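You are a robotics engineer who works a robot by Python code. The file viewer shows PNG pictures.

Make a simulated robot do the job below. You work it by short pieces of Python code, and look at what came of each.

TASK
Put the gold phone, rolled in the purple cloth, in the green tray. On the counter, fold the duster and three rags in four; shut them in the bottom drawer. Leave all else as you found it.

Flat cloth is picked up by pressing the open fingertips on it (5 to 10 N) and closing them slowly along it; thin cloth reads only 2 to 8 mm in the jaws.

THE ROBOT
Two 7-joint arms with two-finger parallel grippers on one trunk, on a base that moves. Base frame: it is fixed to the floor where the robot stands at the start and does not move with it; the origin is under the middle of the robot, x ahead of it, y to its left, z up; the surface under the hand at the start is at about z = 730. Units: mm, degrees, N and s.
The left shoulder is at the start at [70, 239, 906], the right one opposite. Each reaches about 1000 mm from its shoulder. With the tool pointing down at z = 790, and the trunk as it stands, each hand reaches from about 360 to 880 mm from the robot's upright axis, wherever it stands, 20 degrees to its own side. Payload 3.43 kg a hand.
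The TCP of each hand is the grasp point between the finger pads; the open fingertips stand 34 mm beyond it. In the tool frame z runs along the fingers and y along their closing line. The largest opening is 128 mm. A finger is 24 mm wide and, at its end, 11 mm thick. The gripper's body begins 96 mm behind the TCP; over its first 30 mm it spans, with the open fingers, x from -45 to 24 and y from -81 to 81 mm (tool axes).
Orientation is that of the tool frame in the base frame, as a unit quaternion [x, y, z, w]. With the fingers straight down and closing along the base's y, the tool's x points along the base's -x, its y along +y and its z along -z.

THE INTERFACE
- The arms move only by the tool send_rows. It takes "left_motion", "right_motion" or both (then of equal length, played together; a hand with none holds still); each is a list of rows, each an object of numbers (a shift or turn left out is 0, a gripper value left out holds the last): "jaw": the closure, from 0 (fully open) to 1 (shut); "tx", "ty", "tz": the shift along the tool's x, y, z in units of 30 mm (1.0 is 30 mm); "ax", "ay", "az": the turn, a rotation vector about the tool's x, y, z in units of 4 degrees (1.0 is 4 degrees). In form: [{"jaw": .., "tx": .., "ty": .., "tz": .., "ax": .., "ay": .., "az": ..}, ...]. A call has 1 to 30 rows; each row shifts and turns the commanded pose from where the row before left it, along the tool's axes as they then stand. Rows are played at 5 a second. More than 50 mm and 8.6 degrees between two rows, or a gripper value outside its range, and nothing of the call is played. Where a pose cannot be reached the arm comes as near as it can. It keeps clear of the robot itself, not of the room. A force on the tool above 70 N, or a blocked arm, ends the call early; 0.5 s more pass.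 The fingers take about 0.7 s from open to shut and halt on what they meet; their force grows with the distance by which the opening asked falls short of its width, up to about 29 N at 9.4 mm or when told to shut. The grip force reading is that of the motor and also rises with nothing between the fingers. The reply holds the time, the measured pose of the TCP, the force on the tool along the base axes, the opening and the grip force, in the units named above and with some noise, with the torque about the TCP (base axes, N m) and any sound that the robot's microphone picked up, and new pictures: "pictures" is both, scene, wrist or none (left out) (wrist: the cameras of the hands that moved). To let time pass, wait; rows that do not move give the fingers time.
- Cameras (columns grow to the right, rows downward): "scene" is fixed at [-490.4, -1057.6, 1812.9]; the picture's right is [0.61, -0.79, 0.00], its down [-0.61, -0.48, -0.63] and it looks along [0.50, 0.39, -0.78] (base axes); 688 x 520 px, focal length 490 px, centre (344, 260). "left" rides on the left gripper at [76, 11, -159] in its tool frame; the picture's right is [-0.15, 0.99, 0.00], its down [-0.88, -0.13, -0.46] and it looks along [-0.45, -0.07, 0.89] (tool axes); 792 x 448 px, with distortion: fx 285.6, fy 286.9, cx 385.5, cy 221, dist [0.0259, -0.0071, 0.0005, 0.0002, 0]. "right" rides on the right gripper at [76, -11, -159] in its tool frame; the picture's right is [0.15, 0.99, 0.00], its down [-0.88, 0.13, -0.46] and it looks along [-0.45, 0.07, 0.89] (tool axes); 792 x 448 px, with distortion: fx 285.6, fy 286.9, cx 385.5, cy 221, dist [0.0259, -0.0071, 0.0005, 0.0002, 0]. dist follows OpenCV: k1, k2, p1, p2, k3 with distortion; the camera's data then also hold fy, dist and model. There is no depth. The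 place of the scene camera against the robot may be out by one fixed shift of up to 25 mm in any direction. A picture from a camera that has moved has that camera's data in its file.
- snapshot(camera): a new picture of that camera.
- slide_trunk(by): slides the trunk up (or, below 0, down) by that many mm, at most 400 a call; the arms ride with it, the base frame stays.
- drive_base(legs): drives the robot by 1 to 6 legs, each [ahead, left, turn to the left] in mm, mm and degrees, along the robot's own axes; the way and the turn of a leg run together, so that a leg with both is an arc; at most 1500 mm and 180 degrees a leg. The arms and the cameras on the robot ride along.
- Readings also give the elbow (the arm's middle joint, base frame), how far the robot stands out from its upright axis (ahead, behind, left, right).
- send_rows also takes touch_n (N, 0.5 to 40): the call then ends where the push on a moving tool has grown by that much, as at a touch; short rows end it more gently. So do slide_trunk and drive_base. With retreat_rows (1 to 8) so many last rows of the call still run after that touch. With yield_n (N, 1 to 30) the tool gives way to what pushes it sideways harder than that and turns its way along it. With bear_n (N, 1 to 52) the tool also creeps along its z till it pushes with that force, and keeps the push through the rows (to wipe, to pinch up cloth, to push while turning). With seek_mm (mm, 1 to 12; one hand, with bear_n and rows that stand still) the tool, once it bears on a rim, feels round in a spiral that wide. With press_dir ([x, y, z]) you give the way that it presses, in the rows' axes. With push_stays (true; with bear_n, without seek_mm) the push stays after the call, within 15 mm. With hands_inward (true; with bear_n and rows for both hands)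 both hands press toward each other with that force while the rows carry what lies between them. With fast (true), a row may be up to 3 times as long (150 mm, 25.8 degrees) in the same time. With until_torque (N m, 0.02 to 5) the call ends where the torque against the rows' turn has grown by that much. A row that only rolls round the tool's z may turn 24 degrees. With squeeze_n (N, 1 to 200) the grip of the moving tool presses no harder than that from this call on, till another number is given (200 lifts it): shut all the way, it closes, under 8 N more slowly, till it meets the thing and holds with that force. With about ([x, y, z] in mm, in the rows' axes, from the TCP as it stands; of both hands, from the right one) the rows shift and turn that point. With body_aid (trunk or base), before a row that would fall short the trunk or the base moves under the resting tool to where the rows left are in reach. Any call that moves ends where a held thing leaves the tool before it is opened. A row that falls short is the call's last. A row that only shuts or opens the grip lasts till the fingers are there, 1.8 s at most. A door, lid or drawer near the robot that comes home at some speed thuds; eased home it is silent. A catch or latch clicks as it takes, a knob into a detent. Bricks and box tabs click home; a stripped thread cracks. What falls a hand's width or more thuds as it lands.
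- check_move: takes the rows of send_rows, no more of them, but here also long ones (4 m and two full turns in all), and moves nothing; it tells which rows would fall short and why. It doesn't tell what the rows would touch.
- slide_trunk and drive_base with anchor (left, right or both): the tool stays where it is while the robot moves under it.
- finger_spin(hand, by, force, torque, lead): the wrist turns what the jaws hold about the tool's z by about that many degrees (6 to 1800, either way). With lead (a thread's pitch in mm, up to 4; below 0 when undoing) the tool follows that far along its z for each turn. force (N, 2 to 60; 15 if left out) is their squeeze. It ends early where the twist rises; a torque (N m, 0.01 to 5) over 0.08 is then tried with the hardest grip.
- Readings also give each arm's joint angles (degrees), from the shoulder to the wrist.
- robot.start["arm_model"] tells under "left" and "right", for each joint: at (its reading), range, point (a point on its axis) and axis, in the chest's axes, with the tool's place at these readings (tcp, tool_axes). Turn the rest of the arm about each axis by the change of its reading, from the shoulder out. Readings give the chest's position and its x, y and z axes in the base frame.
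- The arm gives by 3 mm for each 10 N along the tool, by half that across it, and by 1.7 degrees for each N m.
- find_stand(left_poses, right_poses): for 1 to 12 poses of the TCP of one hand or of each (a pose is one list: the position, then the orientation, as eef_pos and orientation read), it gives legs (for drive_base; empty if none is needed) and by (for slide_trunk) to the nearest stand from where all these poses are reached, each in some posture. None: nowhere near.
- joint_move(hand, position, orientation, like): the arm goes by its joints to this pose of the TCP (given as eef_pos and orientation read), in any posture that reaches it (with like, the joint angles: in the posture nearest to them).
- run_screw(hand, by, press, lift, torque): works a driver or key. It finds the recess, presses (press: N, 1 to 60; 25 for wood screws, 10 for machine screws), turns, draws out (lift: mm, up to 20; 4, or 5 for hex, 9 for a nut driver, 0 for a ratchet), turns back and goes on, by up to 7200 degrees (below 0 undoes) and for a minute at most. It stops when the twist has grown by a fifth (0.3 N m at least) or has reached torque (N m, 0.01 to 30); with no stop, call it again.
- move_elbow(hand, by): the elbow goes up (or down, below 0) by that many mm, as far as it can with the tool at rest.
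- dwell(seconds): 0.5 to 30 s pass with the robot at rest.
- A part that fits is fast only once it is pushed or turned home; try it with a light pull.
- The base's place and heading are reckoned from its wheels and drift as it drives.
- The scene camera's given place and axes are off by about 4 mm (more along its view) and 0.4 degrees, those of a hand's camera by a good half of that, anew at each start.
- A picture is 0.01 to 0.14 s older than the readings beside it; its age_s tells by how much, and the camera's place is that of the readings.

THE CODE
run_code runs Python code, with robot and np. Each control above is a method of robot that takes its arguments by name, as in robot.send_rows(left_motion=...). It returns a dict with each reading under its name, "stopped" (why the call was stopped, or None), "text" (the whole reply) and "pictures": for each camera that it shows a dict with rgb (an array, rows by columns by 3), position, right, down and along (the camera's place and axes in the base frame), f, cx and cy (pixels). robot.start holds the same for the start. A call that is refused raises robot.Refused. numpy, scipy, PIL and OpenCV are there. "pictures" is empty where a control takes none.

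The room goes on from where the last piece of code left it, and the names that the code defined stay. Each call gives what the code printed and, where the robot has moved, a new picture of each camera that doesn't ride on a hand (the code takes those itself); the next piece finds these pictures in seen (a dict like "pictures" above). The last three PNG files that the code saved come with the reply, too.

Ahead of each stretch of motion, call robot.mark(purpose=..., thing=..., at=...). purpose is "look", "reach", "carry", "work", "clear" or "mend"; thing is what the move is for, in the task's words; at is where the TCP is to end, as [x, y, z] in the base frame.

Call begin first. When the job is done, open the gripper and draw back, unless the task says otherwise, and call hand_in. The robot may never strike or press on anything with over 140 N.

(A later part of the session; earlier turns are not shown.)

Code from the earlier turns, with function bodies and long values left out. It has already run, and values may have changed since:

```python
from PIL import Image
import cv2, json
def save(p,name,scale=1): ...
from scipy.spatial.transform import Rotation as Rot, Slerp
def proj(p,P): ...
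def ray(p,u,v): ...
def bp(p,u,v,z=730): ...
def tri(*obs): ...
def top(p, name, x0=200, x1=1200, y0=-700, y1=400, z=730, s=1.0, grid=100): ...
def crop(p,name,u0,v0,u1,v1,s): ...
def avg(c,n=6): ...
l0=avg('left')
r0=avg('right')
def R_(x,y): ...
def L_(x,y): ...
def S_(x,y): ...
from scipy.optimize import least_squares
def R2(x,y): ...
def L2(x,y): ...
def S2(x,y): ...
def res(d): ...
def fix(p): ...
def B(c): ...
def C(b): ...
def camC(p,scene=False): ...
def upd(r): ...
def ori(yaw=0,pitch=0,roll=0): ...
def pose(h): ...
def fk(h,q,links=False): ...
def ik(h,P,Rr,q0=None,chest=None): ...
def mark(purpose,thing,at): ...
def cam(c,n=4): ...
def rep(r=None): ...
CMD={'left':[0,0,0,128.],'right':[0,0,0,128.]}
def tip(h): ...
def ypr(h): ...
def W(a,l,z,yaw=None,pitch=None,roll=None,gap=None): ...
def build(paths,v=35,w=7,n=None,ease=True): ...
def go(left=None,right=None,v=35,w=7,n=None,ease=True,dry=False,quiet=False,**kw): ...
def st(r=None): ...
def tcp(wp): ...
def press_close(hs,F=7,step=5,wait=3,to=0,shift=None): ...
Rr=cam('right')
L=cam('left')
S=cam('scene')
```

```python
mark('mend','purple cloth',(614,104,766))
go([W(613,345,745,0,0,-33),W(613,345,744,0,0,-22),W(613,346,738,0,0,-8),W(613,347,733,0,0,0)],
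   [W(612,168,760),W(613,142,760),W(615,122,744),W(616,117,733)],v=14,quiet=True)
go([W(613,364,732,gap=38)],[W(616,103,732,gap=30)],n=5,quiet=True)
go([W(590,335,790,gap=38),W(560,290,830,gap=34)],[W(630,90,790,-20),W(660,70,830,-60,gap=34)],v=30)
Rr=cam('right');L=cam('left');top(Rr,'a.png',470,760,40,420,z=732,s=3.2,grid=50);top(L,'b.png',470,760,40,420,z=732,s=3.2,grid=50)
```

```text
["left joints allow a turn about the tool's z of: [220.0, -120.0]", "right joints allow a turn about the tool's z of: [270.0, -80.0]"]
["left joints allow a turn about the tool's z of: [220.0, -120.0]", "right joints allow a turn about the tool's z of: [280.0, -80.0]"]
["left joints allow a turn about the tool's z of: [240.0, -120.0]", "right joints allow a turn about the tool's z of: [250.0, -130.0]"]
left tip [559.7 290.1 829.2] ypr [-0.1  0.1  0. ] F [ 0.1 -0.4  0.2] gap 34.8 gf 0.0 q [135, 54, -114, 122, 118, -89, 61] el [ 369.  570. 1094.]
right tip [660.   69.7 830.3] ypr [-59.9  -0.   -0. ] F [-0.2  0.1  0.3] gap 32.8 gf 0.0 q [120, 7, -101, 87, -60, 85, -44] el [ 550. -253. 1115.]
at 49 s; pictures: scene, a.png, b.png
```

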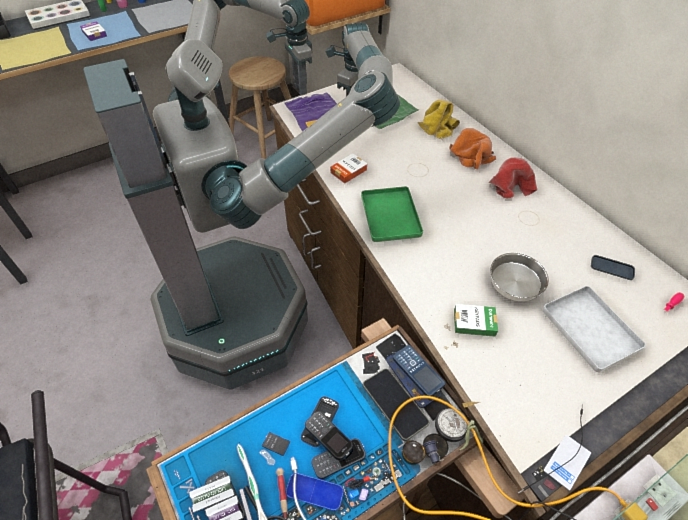

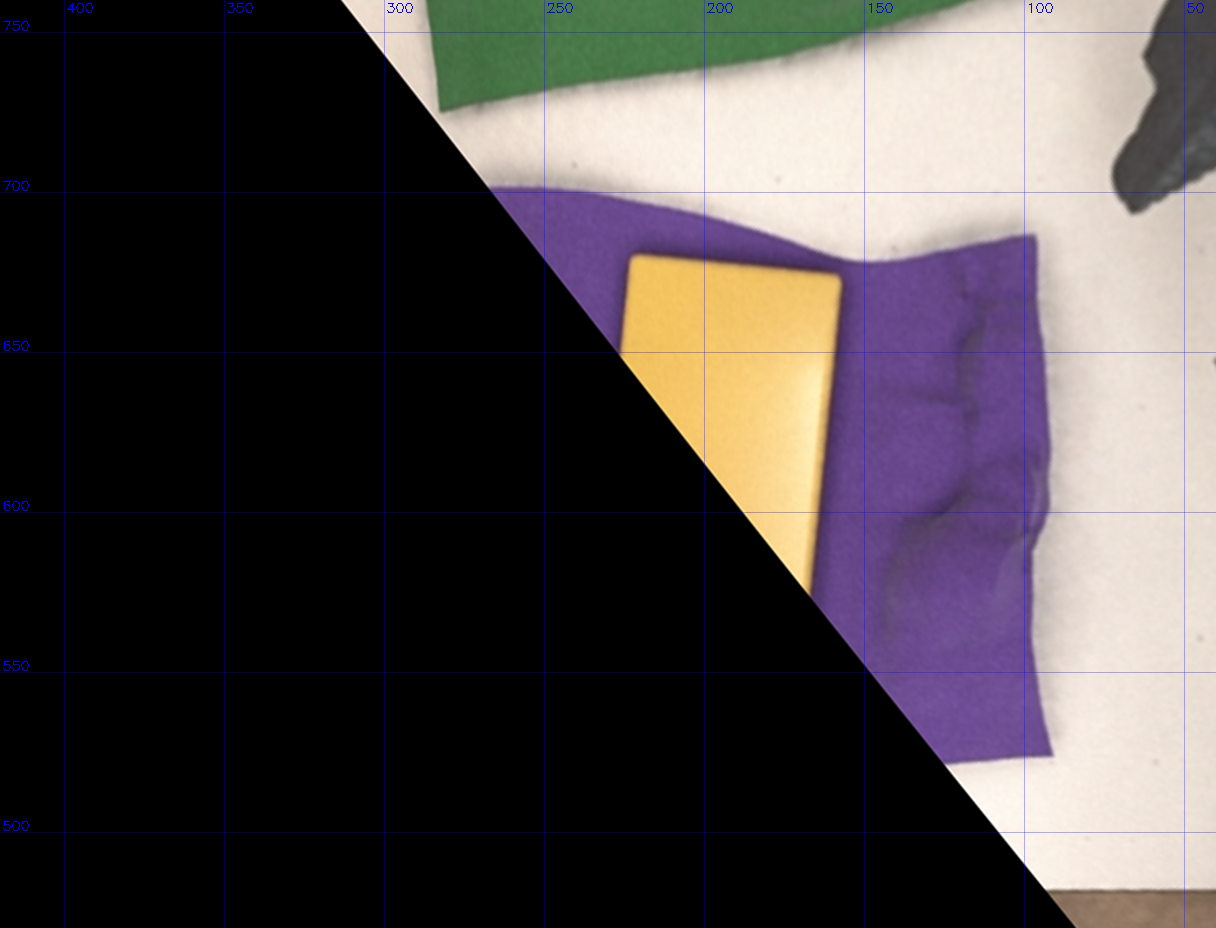

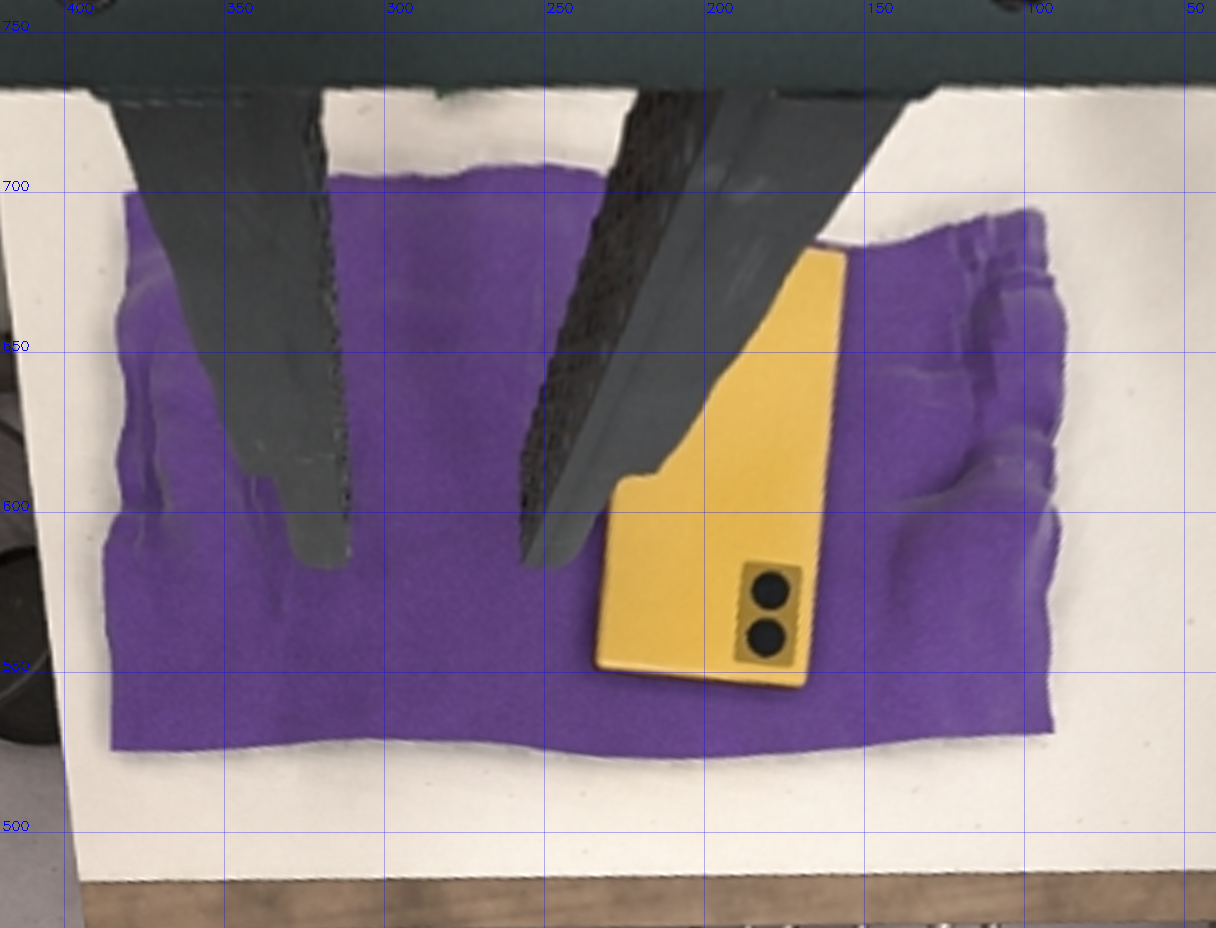

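```python
def toolcam(p0,h,stt):
    P=np.array(stt[h+'_eef_pos']);R=Rot.from_quat(stt[h+'_orientation'])
    q=dict(p0);q['position']=R.inv().apply(p0['position']-P)
    for k in('right','down','along'): q[k]=R.inv().apply(p0[k])
    return q
TL=toolcam(l0,'left',robot.start);TR=toolcam(r0,'right',robot.start)
ims=[]
for T in(TL,TR):
    row=[]
    for sy in(-1,1):
        pts=[proj(T,[x,sy*y,34]) for x in(12,-12) for y in(64,75)]
        c=np.mean(pts,0).round().astype(int)
        im=np.array(crop(T,None,c[0]-30,c[1]-30,c[0]+30,c[1]+30,10))
        for q in pts: cv2.circle(im,tuple(((q-c+30+.5)*10).round().astype(int).tolist()),4,(255,0,0),-1)
        row.append(im)
    ims.append(np.hstack(row))
Image.fromarray(np.vstack(ims)).save('a.png')
Lw=[W(545,170,800,0,gap=28),W(541,113,760,0),W(541,113,734)];Rw=[W(690,80,810,-140,gap=28),W(677,116,760,-180),W(677,116,734)]
go(Lw,Rw,dry=True)
```

```text
rows 22
every row is in reach
at 49 s; pictures: scene, a.png
```

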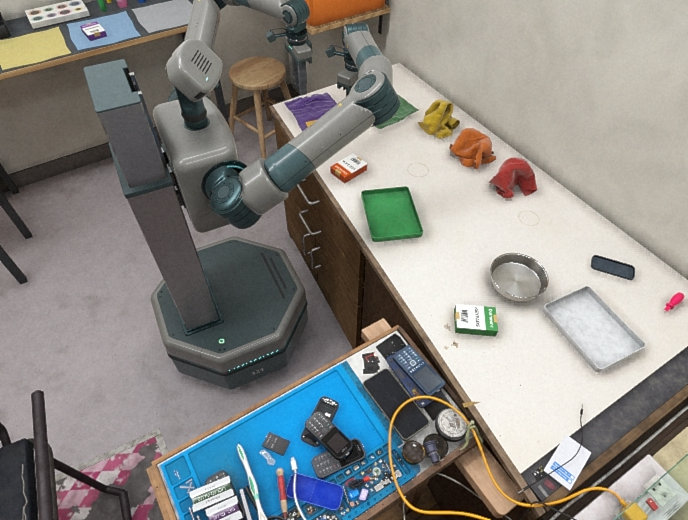

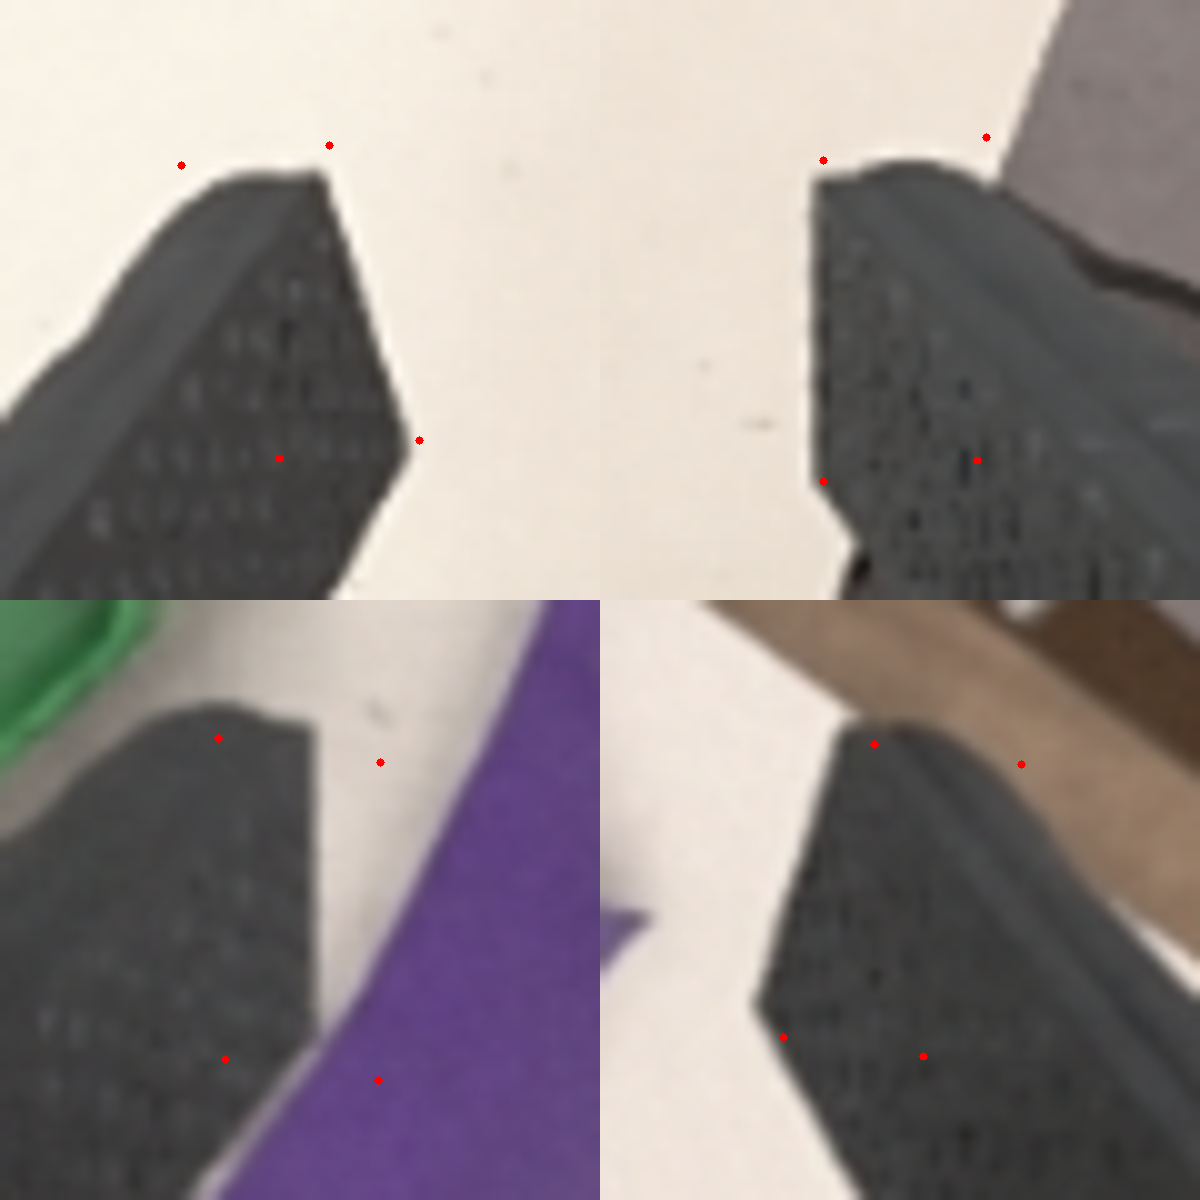

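```python
OFF={}
obs={'left':[(-7,30),(-9,15),(-8,20),(-10,1)],'right':[(-65,-37),(-60,-45),(-36,-17),(-28,-34)]}
for h,T in(('left',TL),('right',TR)):
    P=[[12,-64,34],[-12,-64,34],[12,64,34],[-12,64,34]]
    uv=[proj(T,p)+np.array(o)/10 for p,o in zip(P,obs[h])]
    def res(d):
        q=dict(T);q['position']=T['position']+d
        return np.concatenate([proj(q,p)-u for p,u in zip(P,uv)]+[d/4])
    f=least_squares(res,np.zeros(3));OFF[h]=f.x;print(h,f.x,res(f.x))
def cam(c,n=4):
    q=camC(avg(c,n),c=='scene')
    if c!='scene': q['position']=q['position']+pose(c)[1].apply(OFF[c])
    return q
Rr=cam('right');L=cam('left')
a=top(Rr,None,500,720,60,260,z=732,s=3.2,grid=50);b=top(L,None,500,720,60,260,z=732,s=3.2,grid=50)
Image.fromarray(np.hstack([a,b])).save('a.png')
```

```text
left [1.  0.8 0.4] [-0.1 -1.3  0.2  0.  -0.2 -0.2  0.1  1.5  0.3  0.2  0.1]
right [-2.6  3.7  1.6] [ 0.3 -0.2  0.1  1.3  0.2 -1.6 -0.5  0.6 -0.7  0.9  0.4]
at 49 s; pictures: a.png
```

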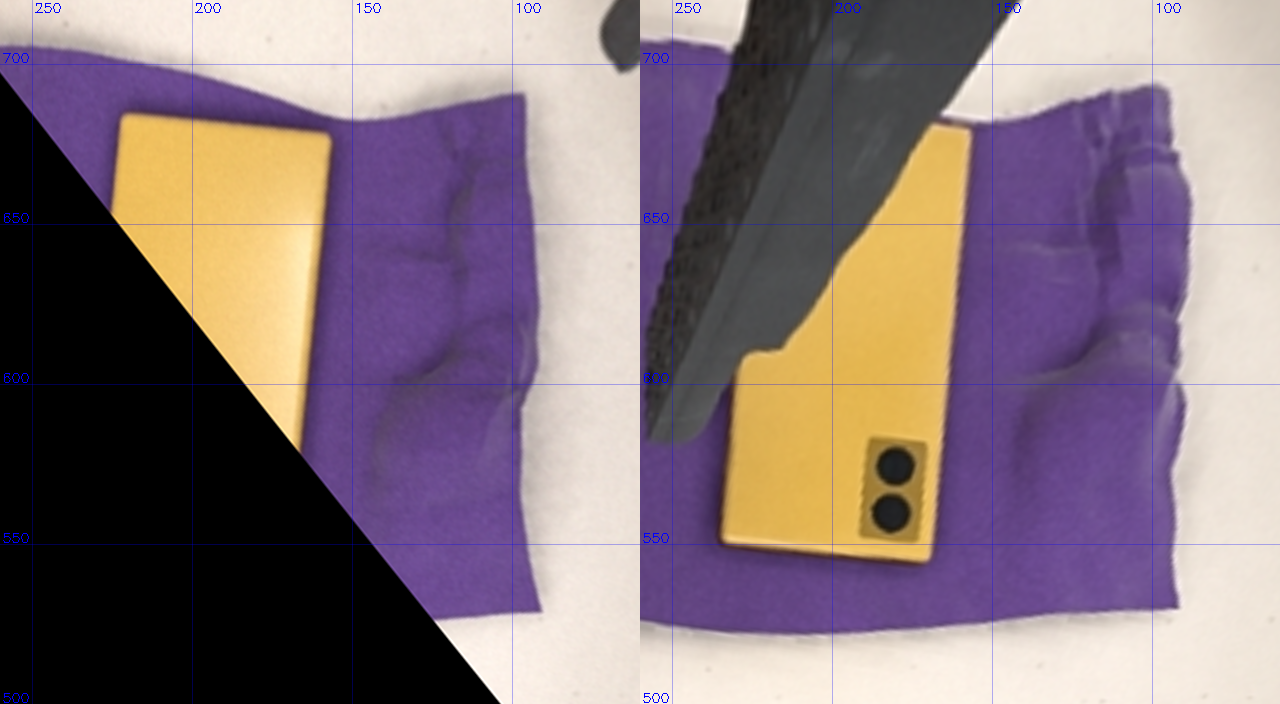

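```python
Lw=[W(548,235,815,0,gap=28),W(542,125,765,0),W(542,113,735)];Rw=[W(700,80,815,-135,gap=28),W(681,112,765,-180),W(679,115,735)]
mark('reach','purple cloth',tcp(Lw[-1]))
go(Lw,Rw,w=8,quiet=True)
press_close(['left','right'],step=4.7,shift={'left':(0,10),'right':(0,10)})
Rr=cam('right');L=cam('left');save(Rr,'a.png',1.5);save(L,'b.png',1.5)
```

```text
["left joints allow a turn about the tool's z of: [270.0, -110.0]", "right joints allow a turn about the tool's z of: [90.0, -250.0]"]
['t: 56.3']
left tip [543.  121.2 731.4] ypr [-0.2  0.2 -0.5] F [ 0.5 -1.9  6.7] gap 0.0 gf 22.0 q [125, 31, -115, 128, 111, -68, 86] el [ 487.  437. 1116.]
right tip [679.3 124.5 730.8] ypr [-179.9    0.1    0. ] F [-0.9 -1.3  6.7] gap 1.8 gf 28.9 q [125, -7, -126, 81, -44, 64, 66] el [ 529. -153. 1132.]
at 56 s; pictures: scene, a.png, b.png
```

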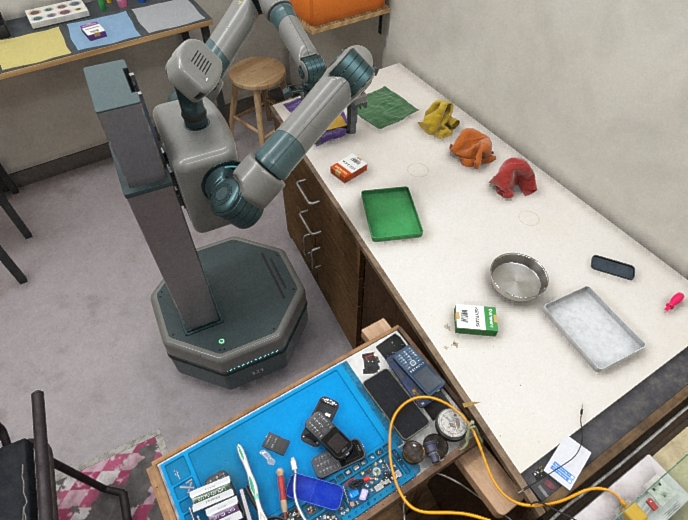

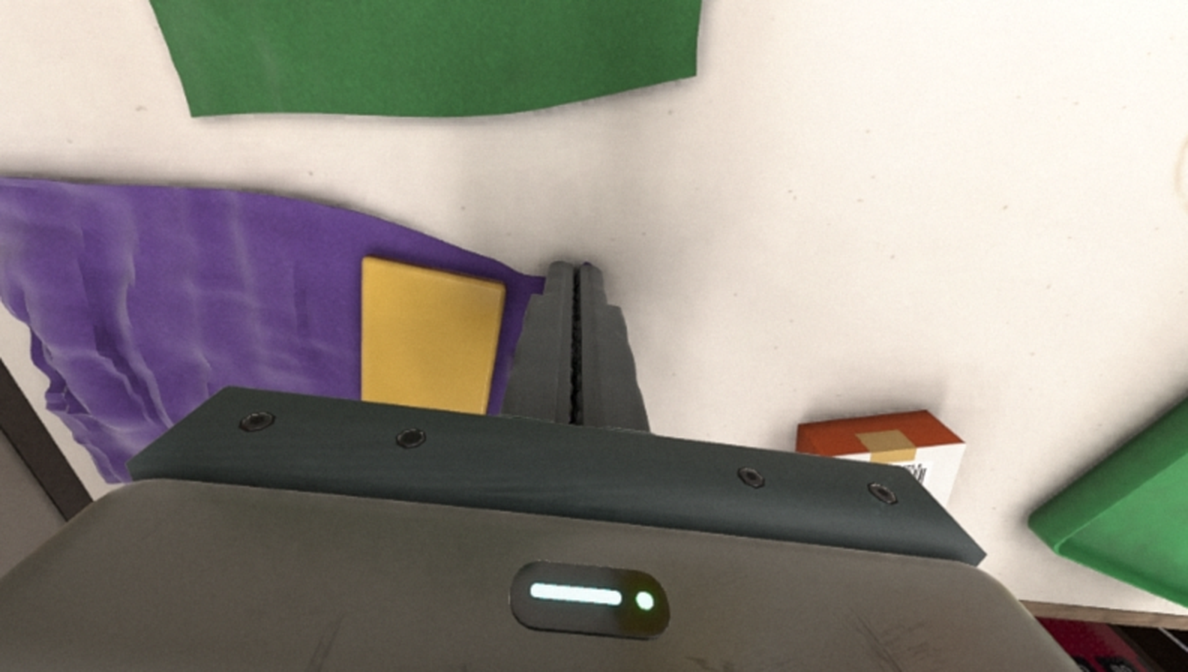

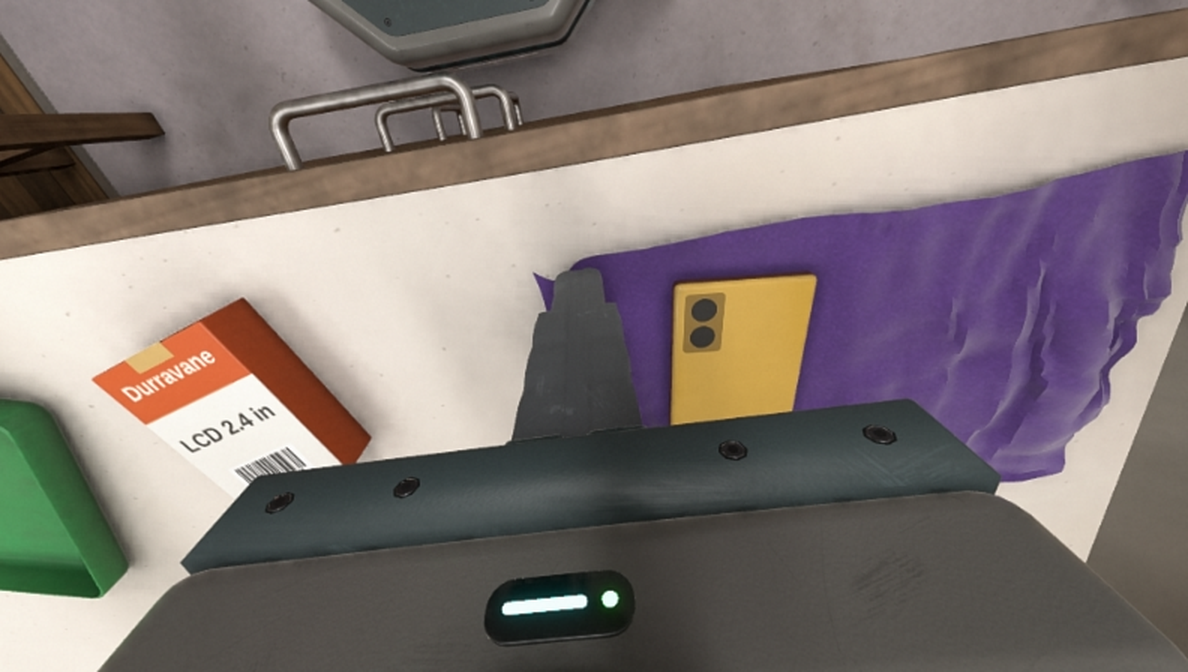

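```python
print(bp(L,533/1.5,272/1.5,733))
mark('mend','purple cloth',(535,122,766))
go([W(540,121,740,gap=18),W(536,122,738,gap=36)],n=4,quiet=True)
L=cam('left');top(L,'a.png',490,620,60,260,z=732,s=6,grid=50)
```

```text
[529.5 101.1 733. ]
["left joints allow a turn about the tool's z of: [270.0, -110.0]"]
at 57 s; pictures: scene, a.png
```

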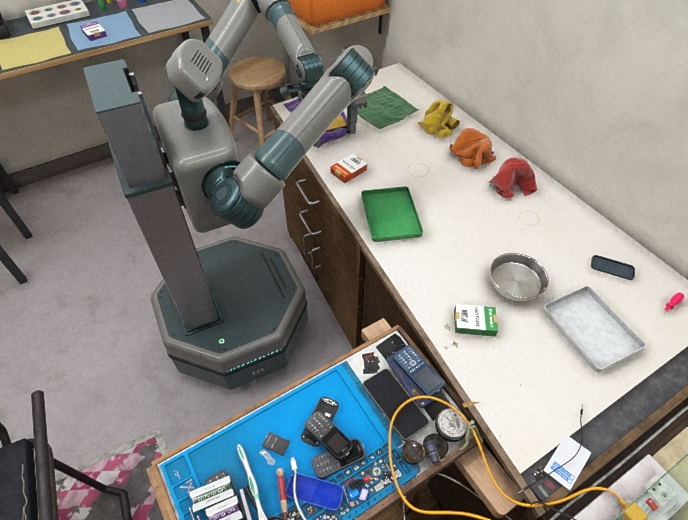

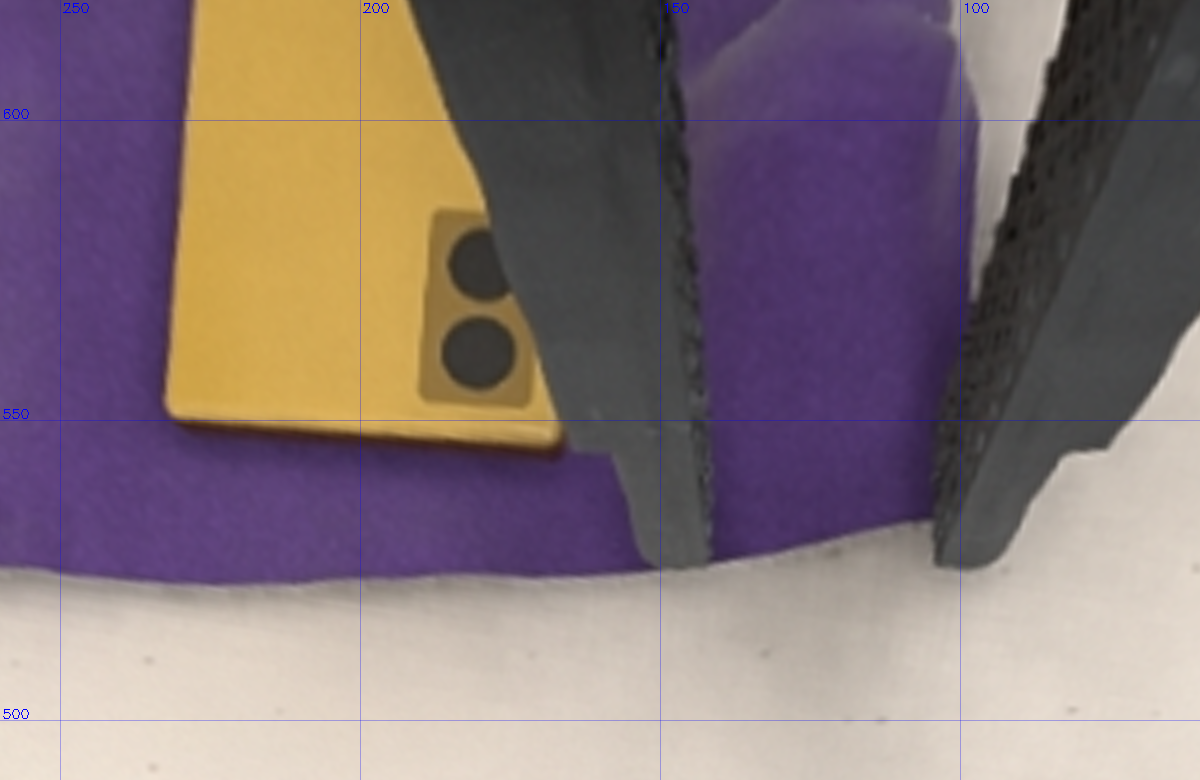

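```python
go([W(535,123,733)],n=1,quiet=True)
press_close('left',step=4.5,F=8)
L=cam('left');top(L,'a.png',490,620,60,260,z=732,s=6,grid=50)
```

```text
["left joints allow a turn about the tool's z of: [270.0, -110.0]"]
['t: 62.0']
left tip [535.6 123.  731.4] ypr [-0.1  0.2  0.1] F [-0.4  0.5  7.5] gap 2.0 gf 28.8 q [125, 31, -114, 129, 111, -68, 87] el [ 486.  438. 1117.]
right tip [679.6 125.  730.8] ypr [-179.9    0.2    0.1] F [-0.4 -1.1  6.3] gap 1.8 gf 28.0 q [125, -7, -126, 81, -44, 64, 66] el [ 530. -152. 1131.]
at 62 s; pictures: scene, a.png
```

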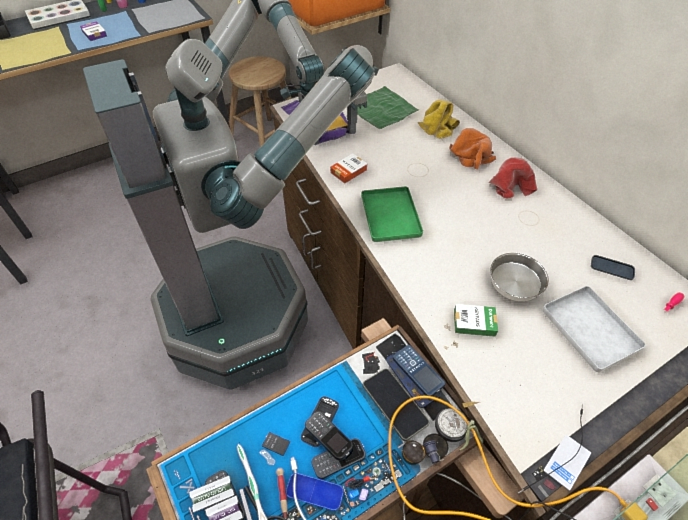

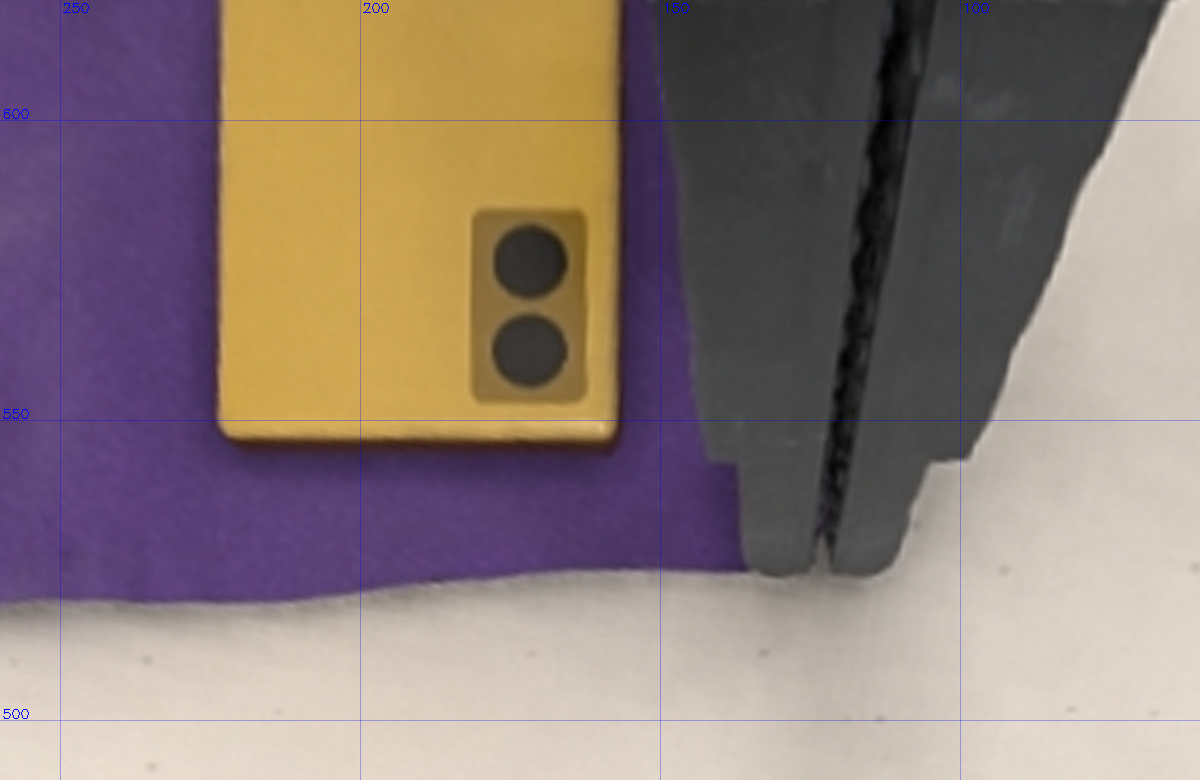

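```python
Lw=[W(534,124,740,0,0,0),W(534,135,758,0,0,-8),W(534,157,767,0,0,-16),W(534,176,759,0,0,-22),W(534,184,747,0,0,-24)]
Rw=[W(694,124,740,-180,0,0),W(696,135,758,-180,0,-8),W(696,157,767,-180,0,-16),W(696,176,759,-180,0,-22),W(696,184,747,-180,0,-24)]
out=build({'left':Lw,'right':Rw},12,5)[0];t=robot.check_move(left_motion=out['left'],right_motion=out['right'])['text'];print(t)
if 'every row is in reach' in t:
    mark('work','purple cloth round the gold phone',tcp(Lw[-1]))
    go(Lw,Rw,v=12,w=5)
    Rr=cam('right');L=cam('left');save(Rr,'a.png',1.5);save(L,'b.png',1.5)
```

```text
right hand would fall short: row 7, 10 (row 7: the arm would meet the robot's body; short by 7.0 mm and 2.0 degrees; no clear posture reaches the last pose from here; it does with the base 71.0 mm ahead and 71.0 to the left; it does with the tool turned by [13.0, -7.0, 0.0] degrees about the base axes; with body_aid the robot looks for a place from which the rows are in reach)
at 62 s; pictures: scene
```

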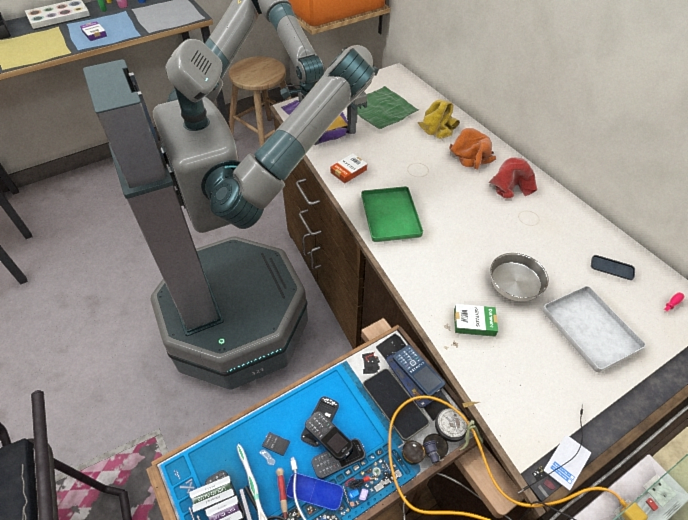

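```python
mark('work','purple cloth round the gold phone',(534,124,774))
go([W(534,124,738)],[W(694,124,738)],n=2,quiet=True)
r=upd(robot.drive_base(legs=[[0,170,-0.5]],anchor='both'));print(r['stopped'],r['robot x, y, heading'],C([*r['robot x, y, heading'][:2],0]));st(r)
Lw=Lw[1:];Rw=Rw[1:]
out=build({'left':Lw,'right':Rw},12,5)[0];t=robot.check_move(left_motion=out['left'],right_motion=out['right'])['text'];print(t)
Rr=cam('right');L=cam('left');save(Rr,'a.png',1.5);save(L,'b.png',1.5)
```

```text
["left joints allow a turn about the tool's z of: [270.0, -110.0]", "right joints allow a turn about the tool's z of: [90.0, -250.0]"]
None [165.5, 109.1, -26.0] [ 99.7 171.3   0. ]
left tip [535.5 126.4 734.8] ypr [0.1 0.3 0.2] F [3.9 0.2 0.5] gap 2.0 gf 29.5 q [123, 8, -108, 115, 116, -67, 96] el [ 533.  441. 1129.]
right tip [692.5 127.2 734.3] ypr [-179.7    0.1   -0.1] F [-3.5  0.1  0. ] gap 1.8 gf 29.0 q [129, 11, -132, 97, -50, 60, 60] el [ 517. -123. 1155.]
every row is in reach
at 67 s; pictures: scene, a.png, b.png
```

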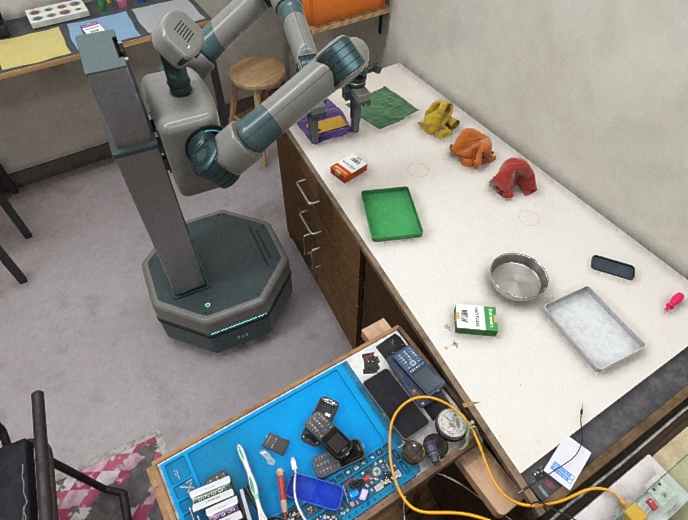

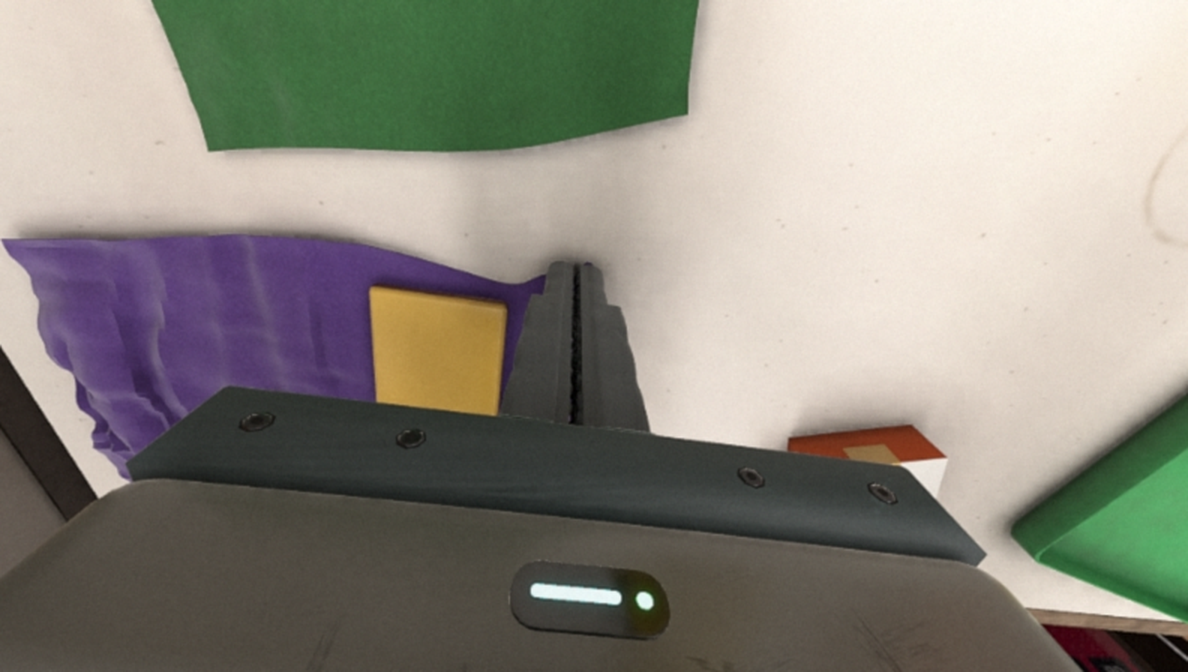

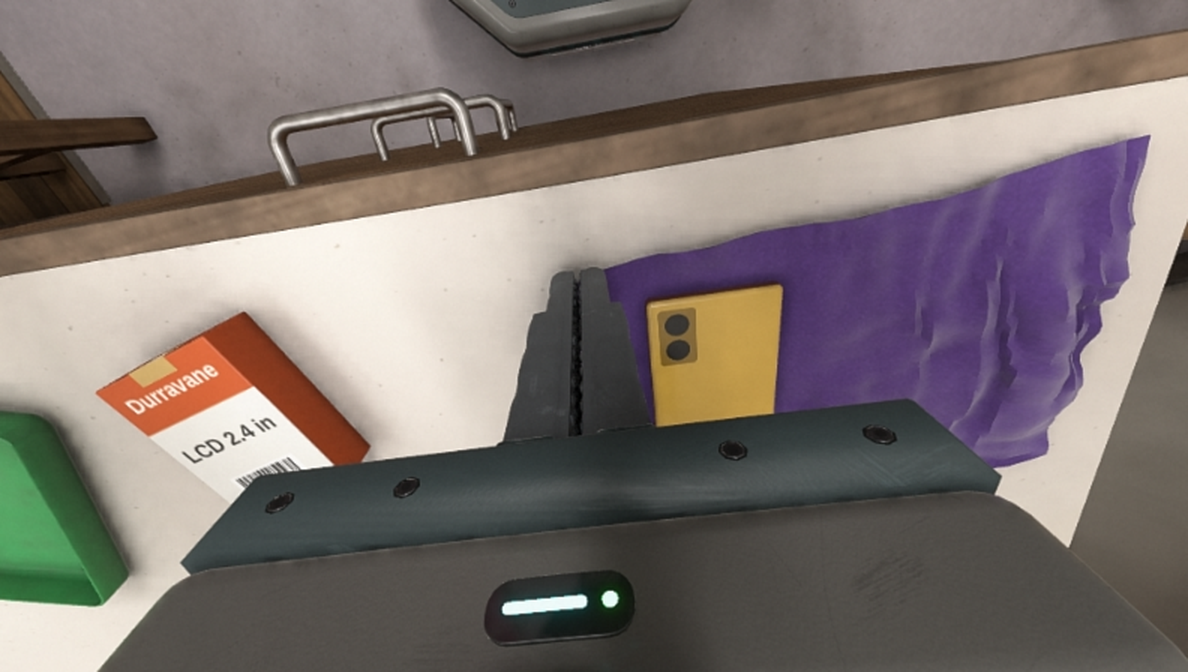

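```python
def ok(left=None,right=None,v=35,w=7):
    out=build({h:p for h,p in(('left',left),('right',right)) if p},v,w)[0]
    N=len(next(iter(out.values())))
    if N>30:
        out=build({h:p for h,p in(('left',left),('right',right)) if p},45,8,None,False)[0];out={h:x[:30] for h,x in out.items()}
    t=robot.check_move(**{h+'_motion':x for h,x in out.items()})['text']
    if 'every row is in reach' not in t: print(t);return False
    return True
for lean in(40,32,24):
    arc=[(131,753,.2),(143,765,.45),(160,768,.7),(177,760,.9),(185,749,1)]
    Lw=[W(535.5,l,z,0,0,-lean*k) for l,z,k in arc];Rw=[W(689,l,z,-180,0,-lean*k) for l,z,k in arc]
    if ok(Lw,Rw,12,5):
        mark('work','purple cloth round the gold phone',tcp(Lw[-1]))
        go(Lw,Rw,v=12,w=5);break
Rr=cam('right');L=cam('left');save(Rr,'a.png',1.5);save(L,'b.png',1.5);S=cam('scene');crop(S,'c.png',270,60,400,170,8)
```

```text
["left joints allow a turn about the tool's z of: [260.0, -140.0]", "right joints allow a turn about the tool's z of: [60.0, -240.0]"]
left tip [535.7 186.2 749.3] ypr [  0.3  -0.  -39.9] F [ 1.6 -2.   1.3] gap 2.0 gf 29.3 q [110, 44, -104, 134, 103, -40, 85] el [ 480.  688. 1011.]
right tip [688.9 186.  750. ] ypr [-180.2    0.   -39.7] F [-0.1  0.2  0.9] gap 1.8 gf 29.0 q [119, -16, -127, 69, -59, 101, 68] el [ 534.   81. 1084.]
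at 70 s; pictures: scene, a.png, b.png, c.png
```

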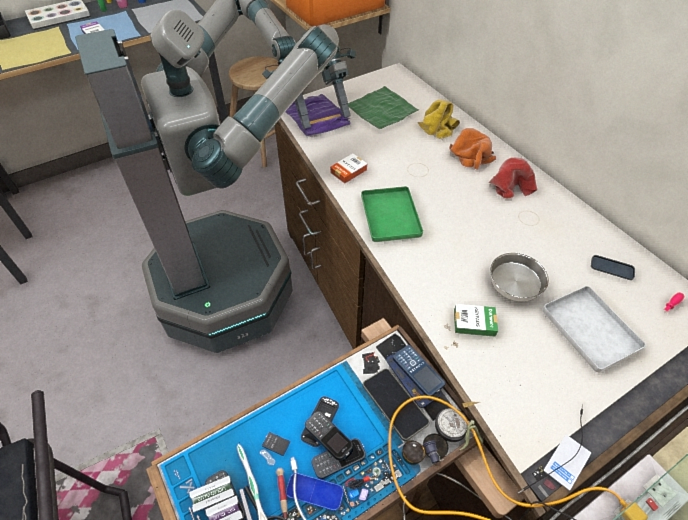

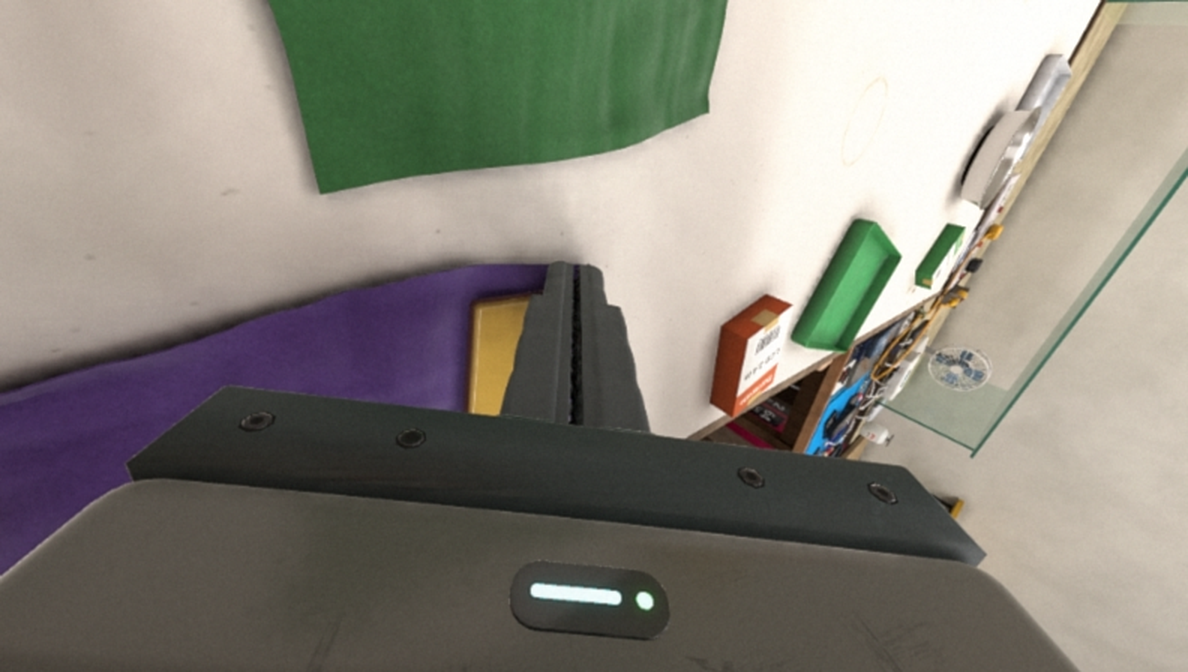

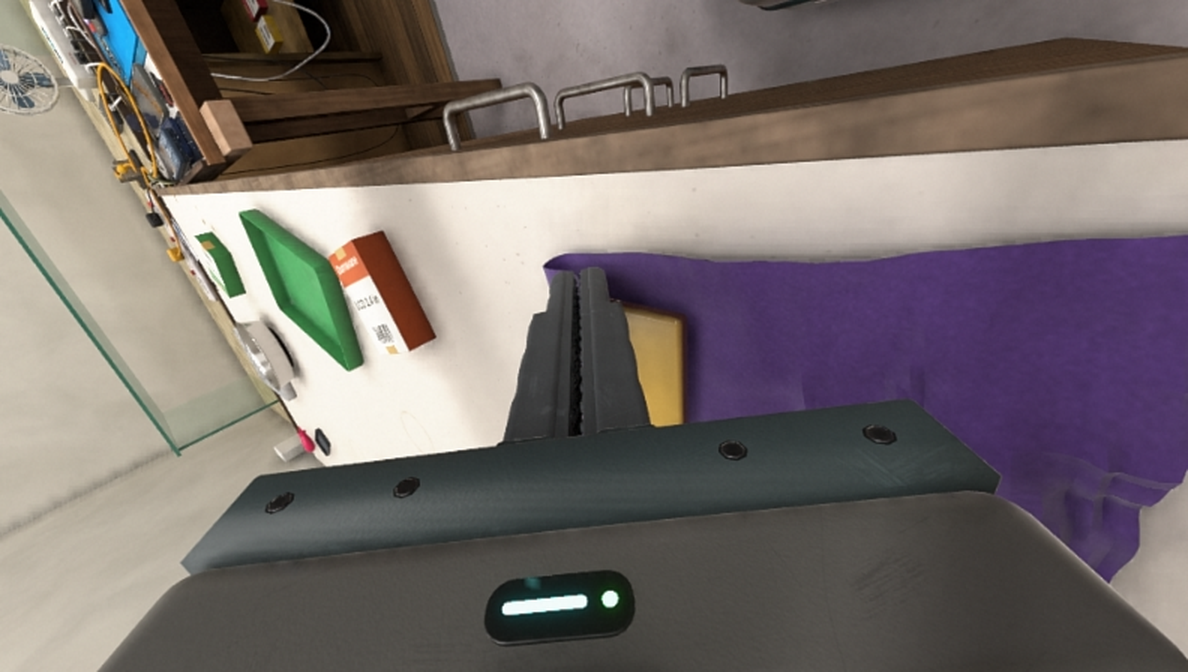

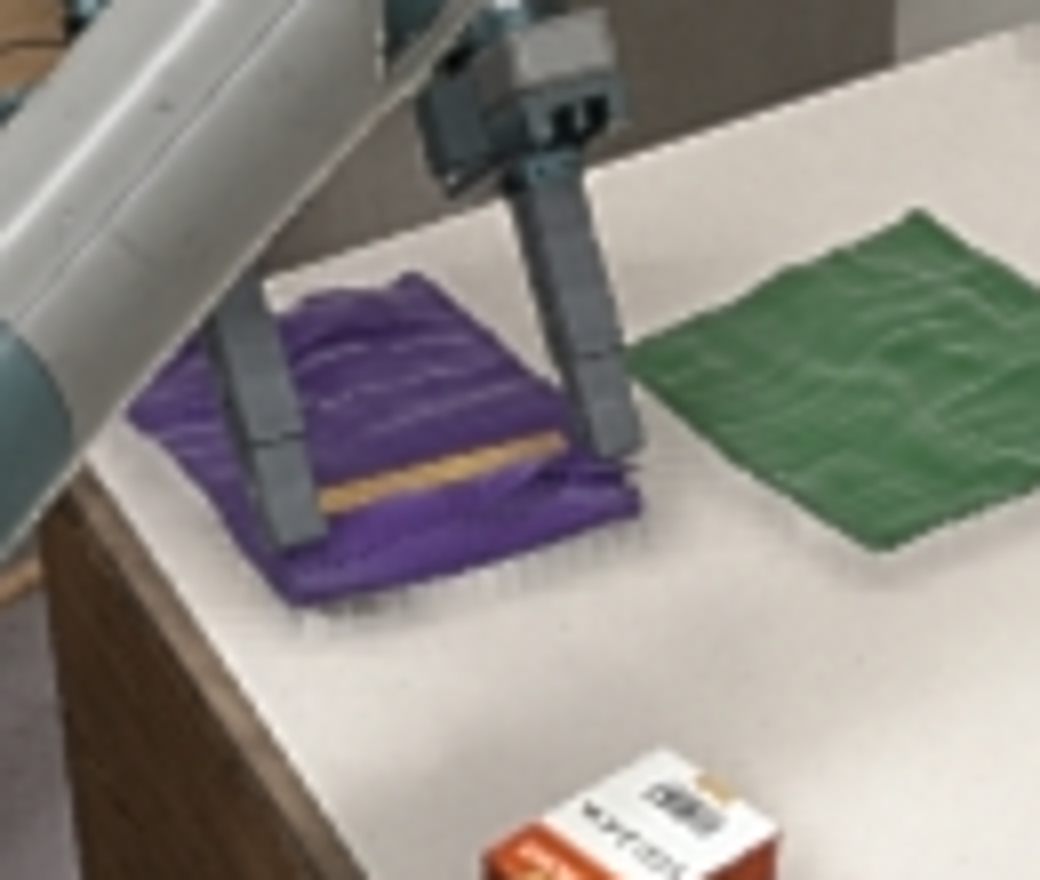

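```python
mark('work','purple cloth round the gold phone',(535,214,770))
go([W(535,192,744)],[W(689,192,744)],n=2,quiet=True)
go([W(535,196,747,gap=16)],[W(689,196,747,gap=16)],n=2,quiet=True)
mark('clear','purple cloth',(535,300,820))
go([W(535,218,747,0,0,-30),W(535,242,752,0,0,-22),W(535,300,790,0,0,0,gap=36)],[W(689,218,747,-180,0,-30),W(689,242,752,-180,0,-22),W(692,300,790,-180,0,0,gap=36)],v=16,w=5)
Rr=cam('right');L=cam('left');top(Rr,'a.png',480,760,100,420,z=733,s=3.5,grid=50);top(L,'b.png',480,760,100,420,z=733,s=3.5,grid=50);S=cam('scene');crop(S,'c.png',270,60,400,170,8)
```

```text
["left joints allow a turn about the tool's z of: [260.0, -140.0]", "right joints allow a turn about the tool's z of: [50.0, -240.0]"]
left off target by [ 0.5 -1.2  4. ]
["left joints allow a turn about the tool's z of: [260.0, -140.0]", "right joints allow a turn about the tool's z of: [40.0, -240.0]"]
left off target by [-0.1  1.9 -5.7]
right off target by [ 0.7  0.8 -5.1]
["left joints allow a turn about the tool's z of: [270.0, -120.0]", "right joints allow a turn about the tool's z of: [120.0, -250.0]"]
left tip [534.9 301.9 784.3] ypr [ 0.  -0.9  0.8] F [-0.2 -0.1 -0.4] gap 35.6 gf 0.0 q [127, 33, -108, 126, 118, -77, 84] el [ 472.  622. 1125.]
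right tip [692.7 300.8 784.9] ypr [-179.8    0.1    1. ] F [-0.  -0.6 -0.2] gap 36.1 gf 0.1 q [119, -3, -110, 75, -56, 78, 70] el [ 549.  -10. 1104.]
at 74 s; pictures: scene, a.png, b.png, c.png
```

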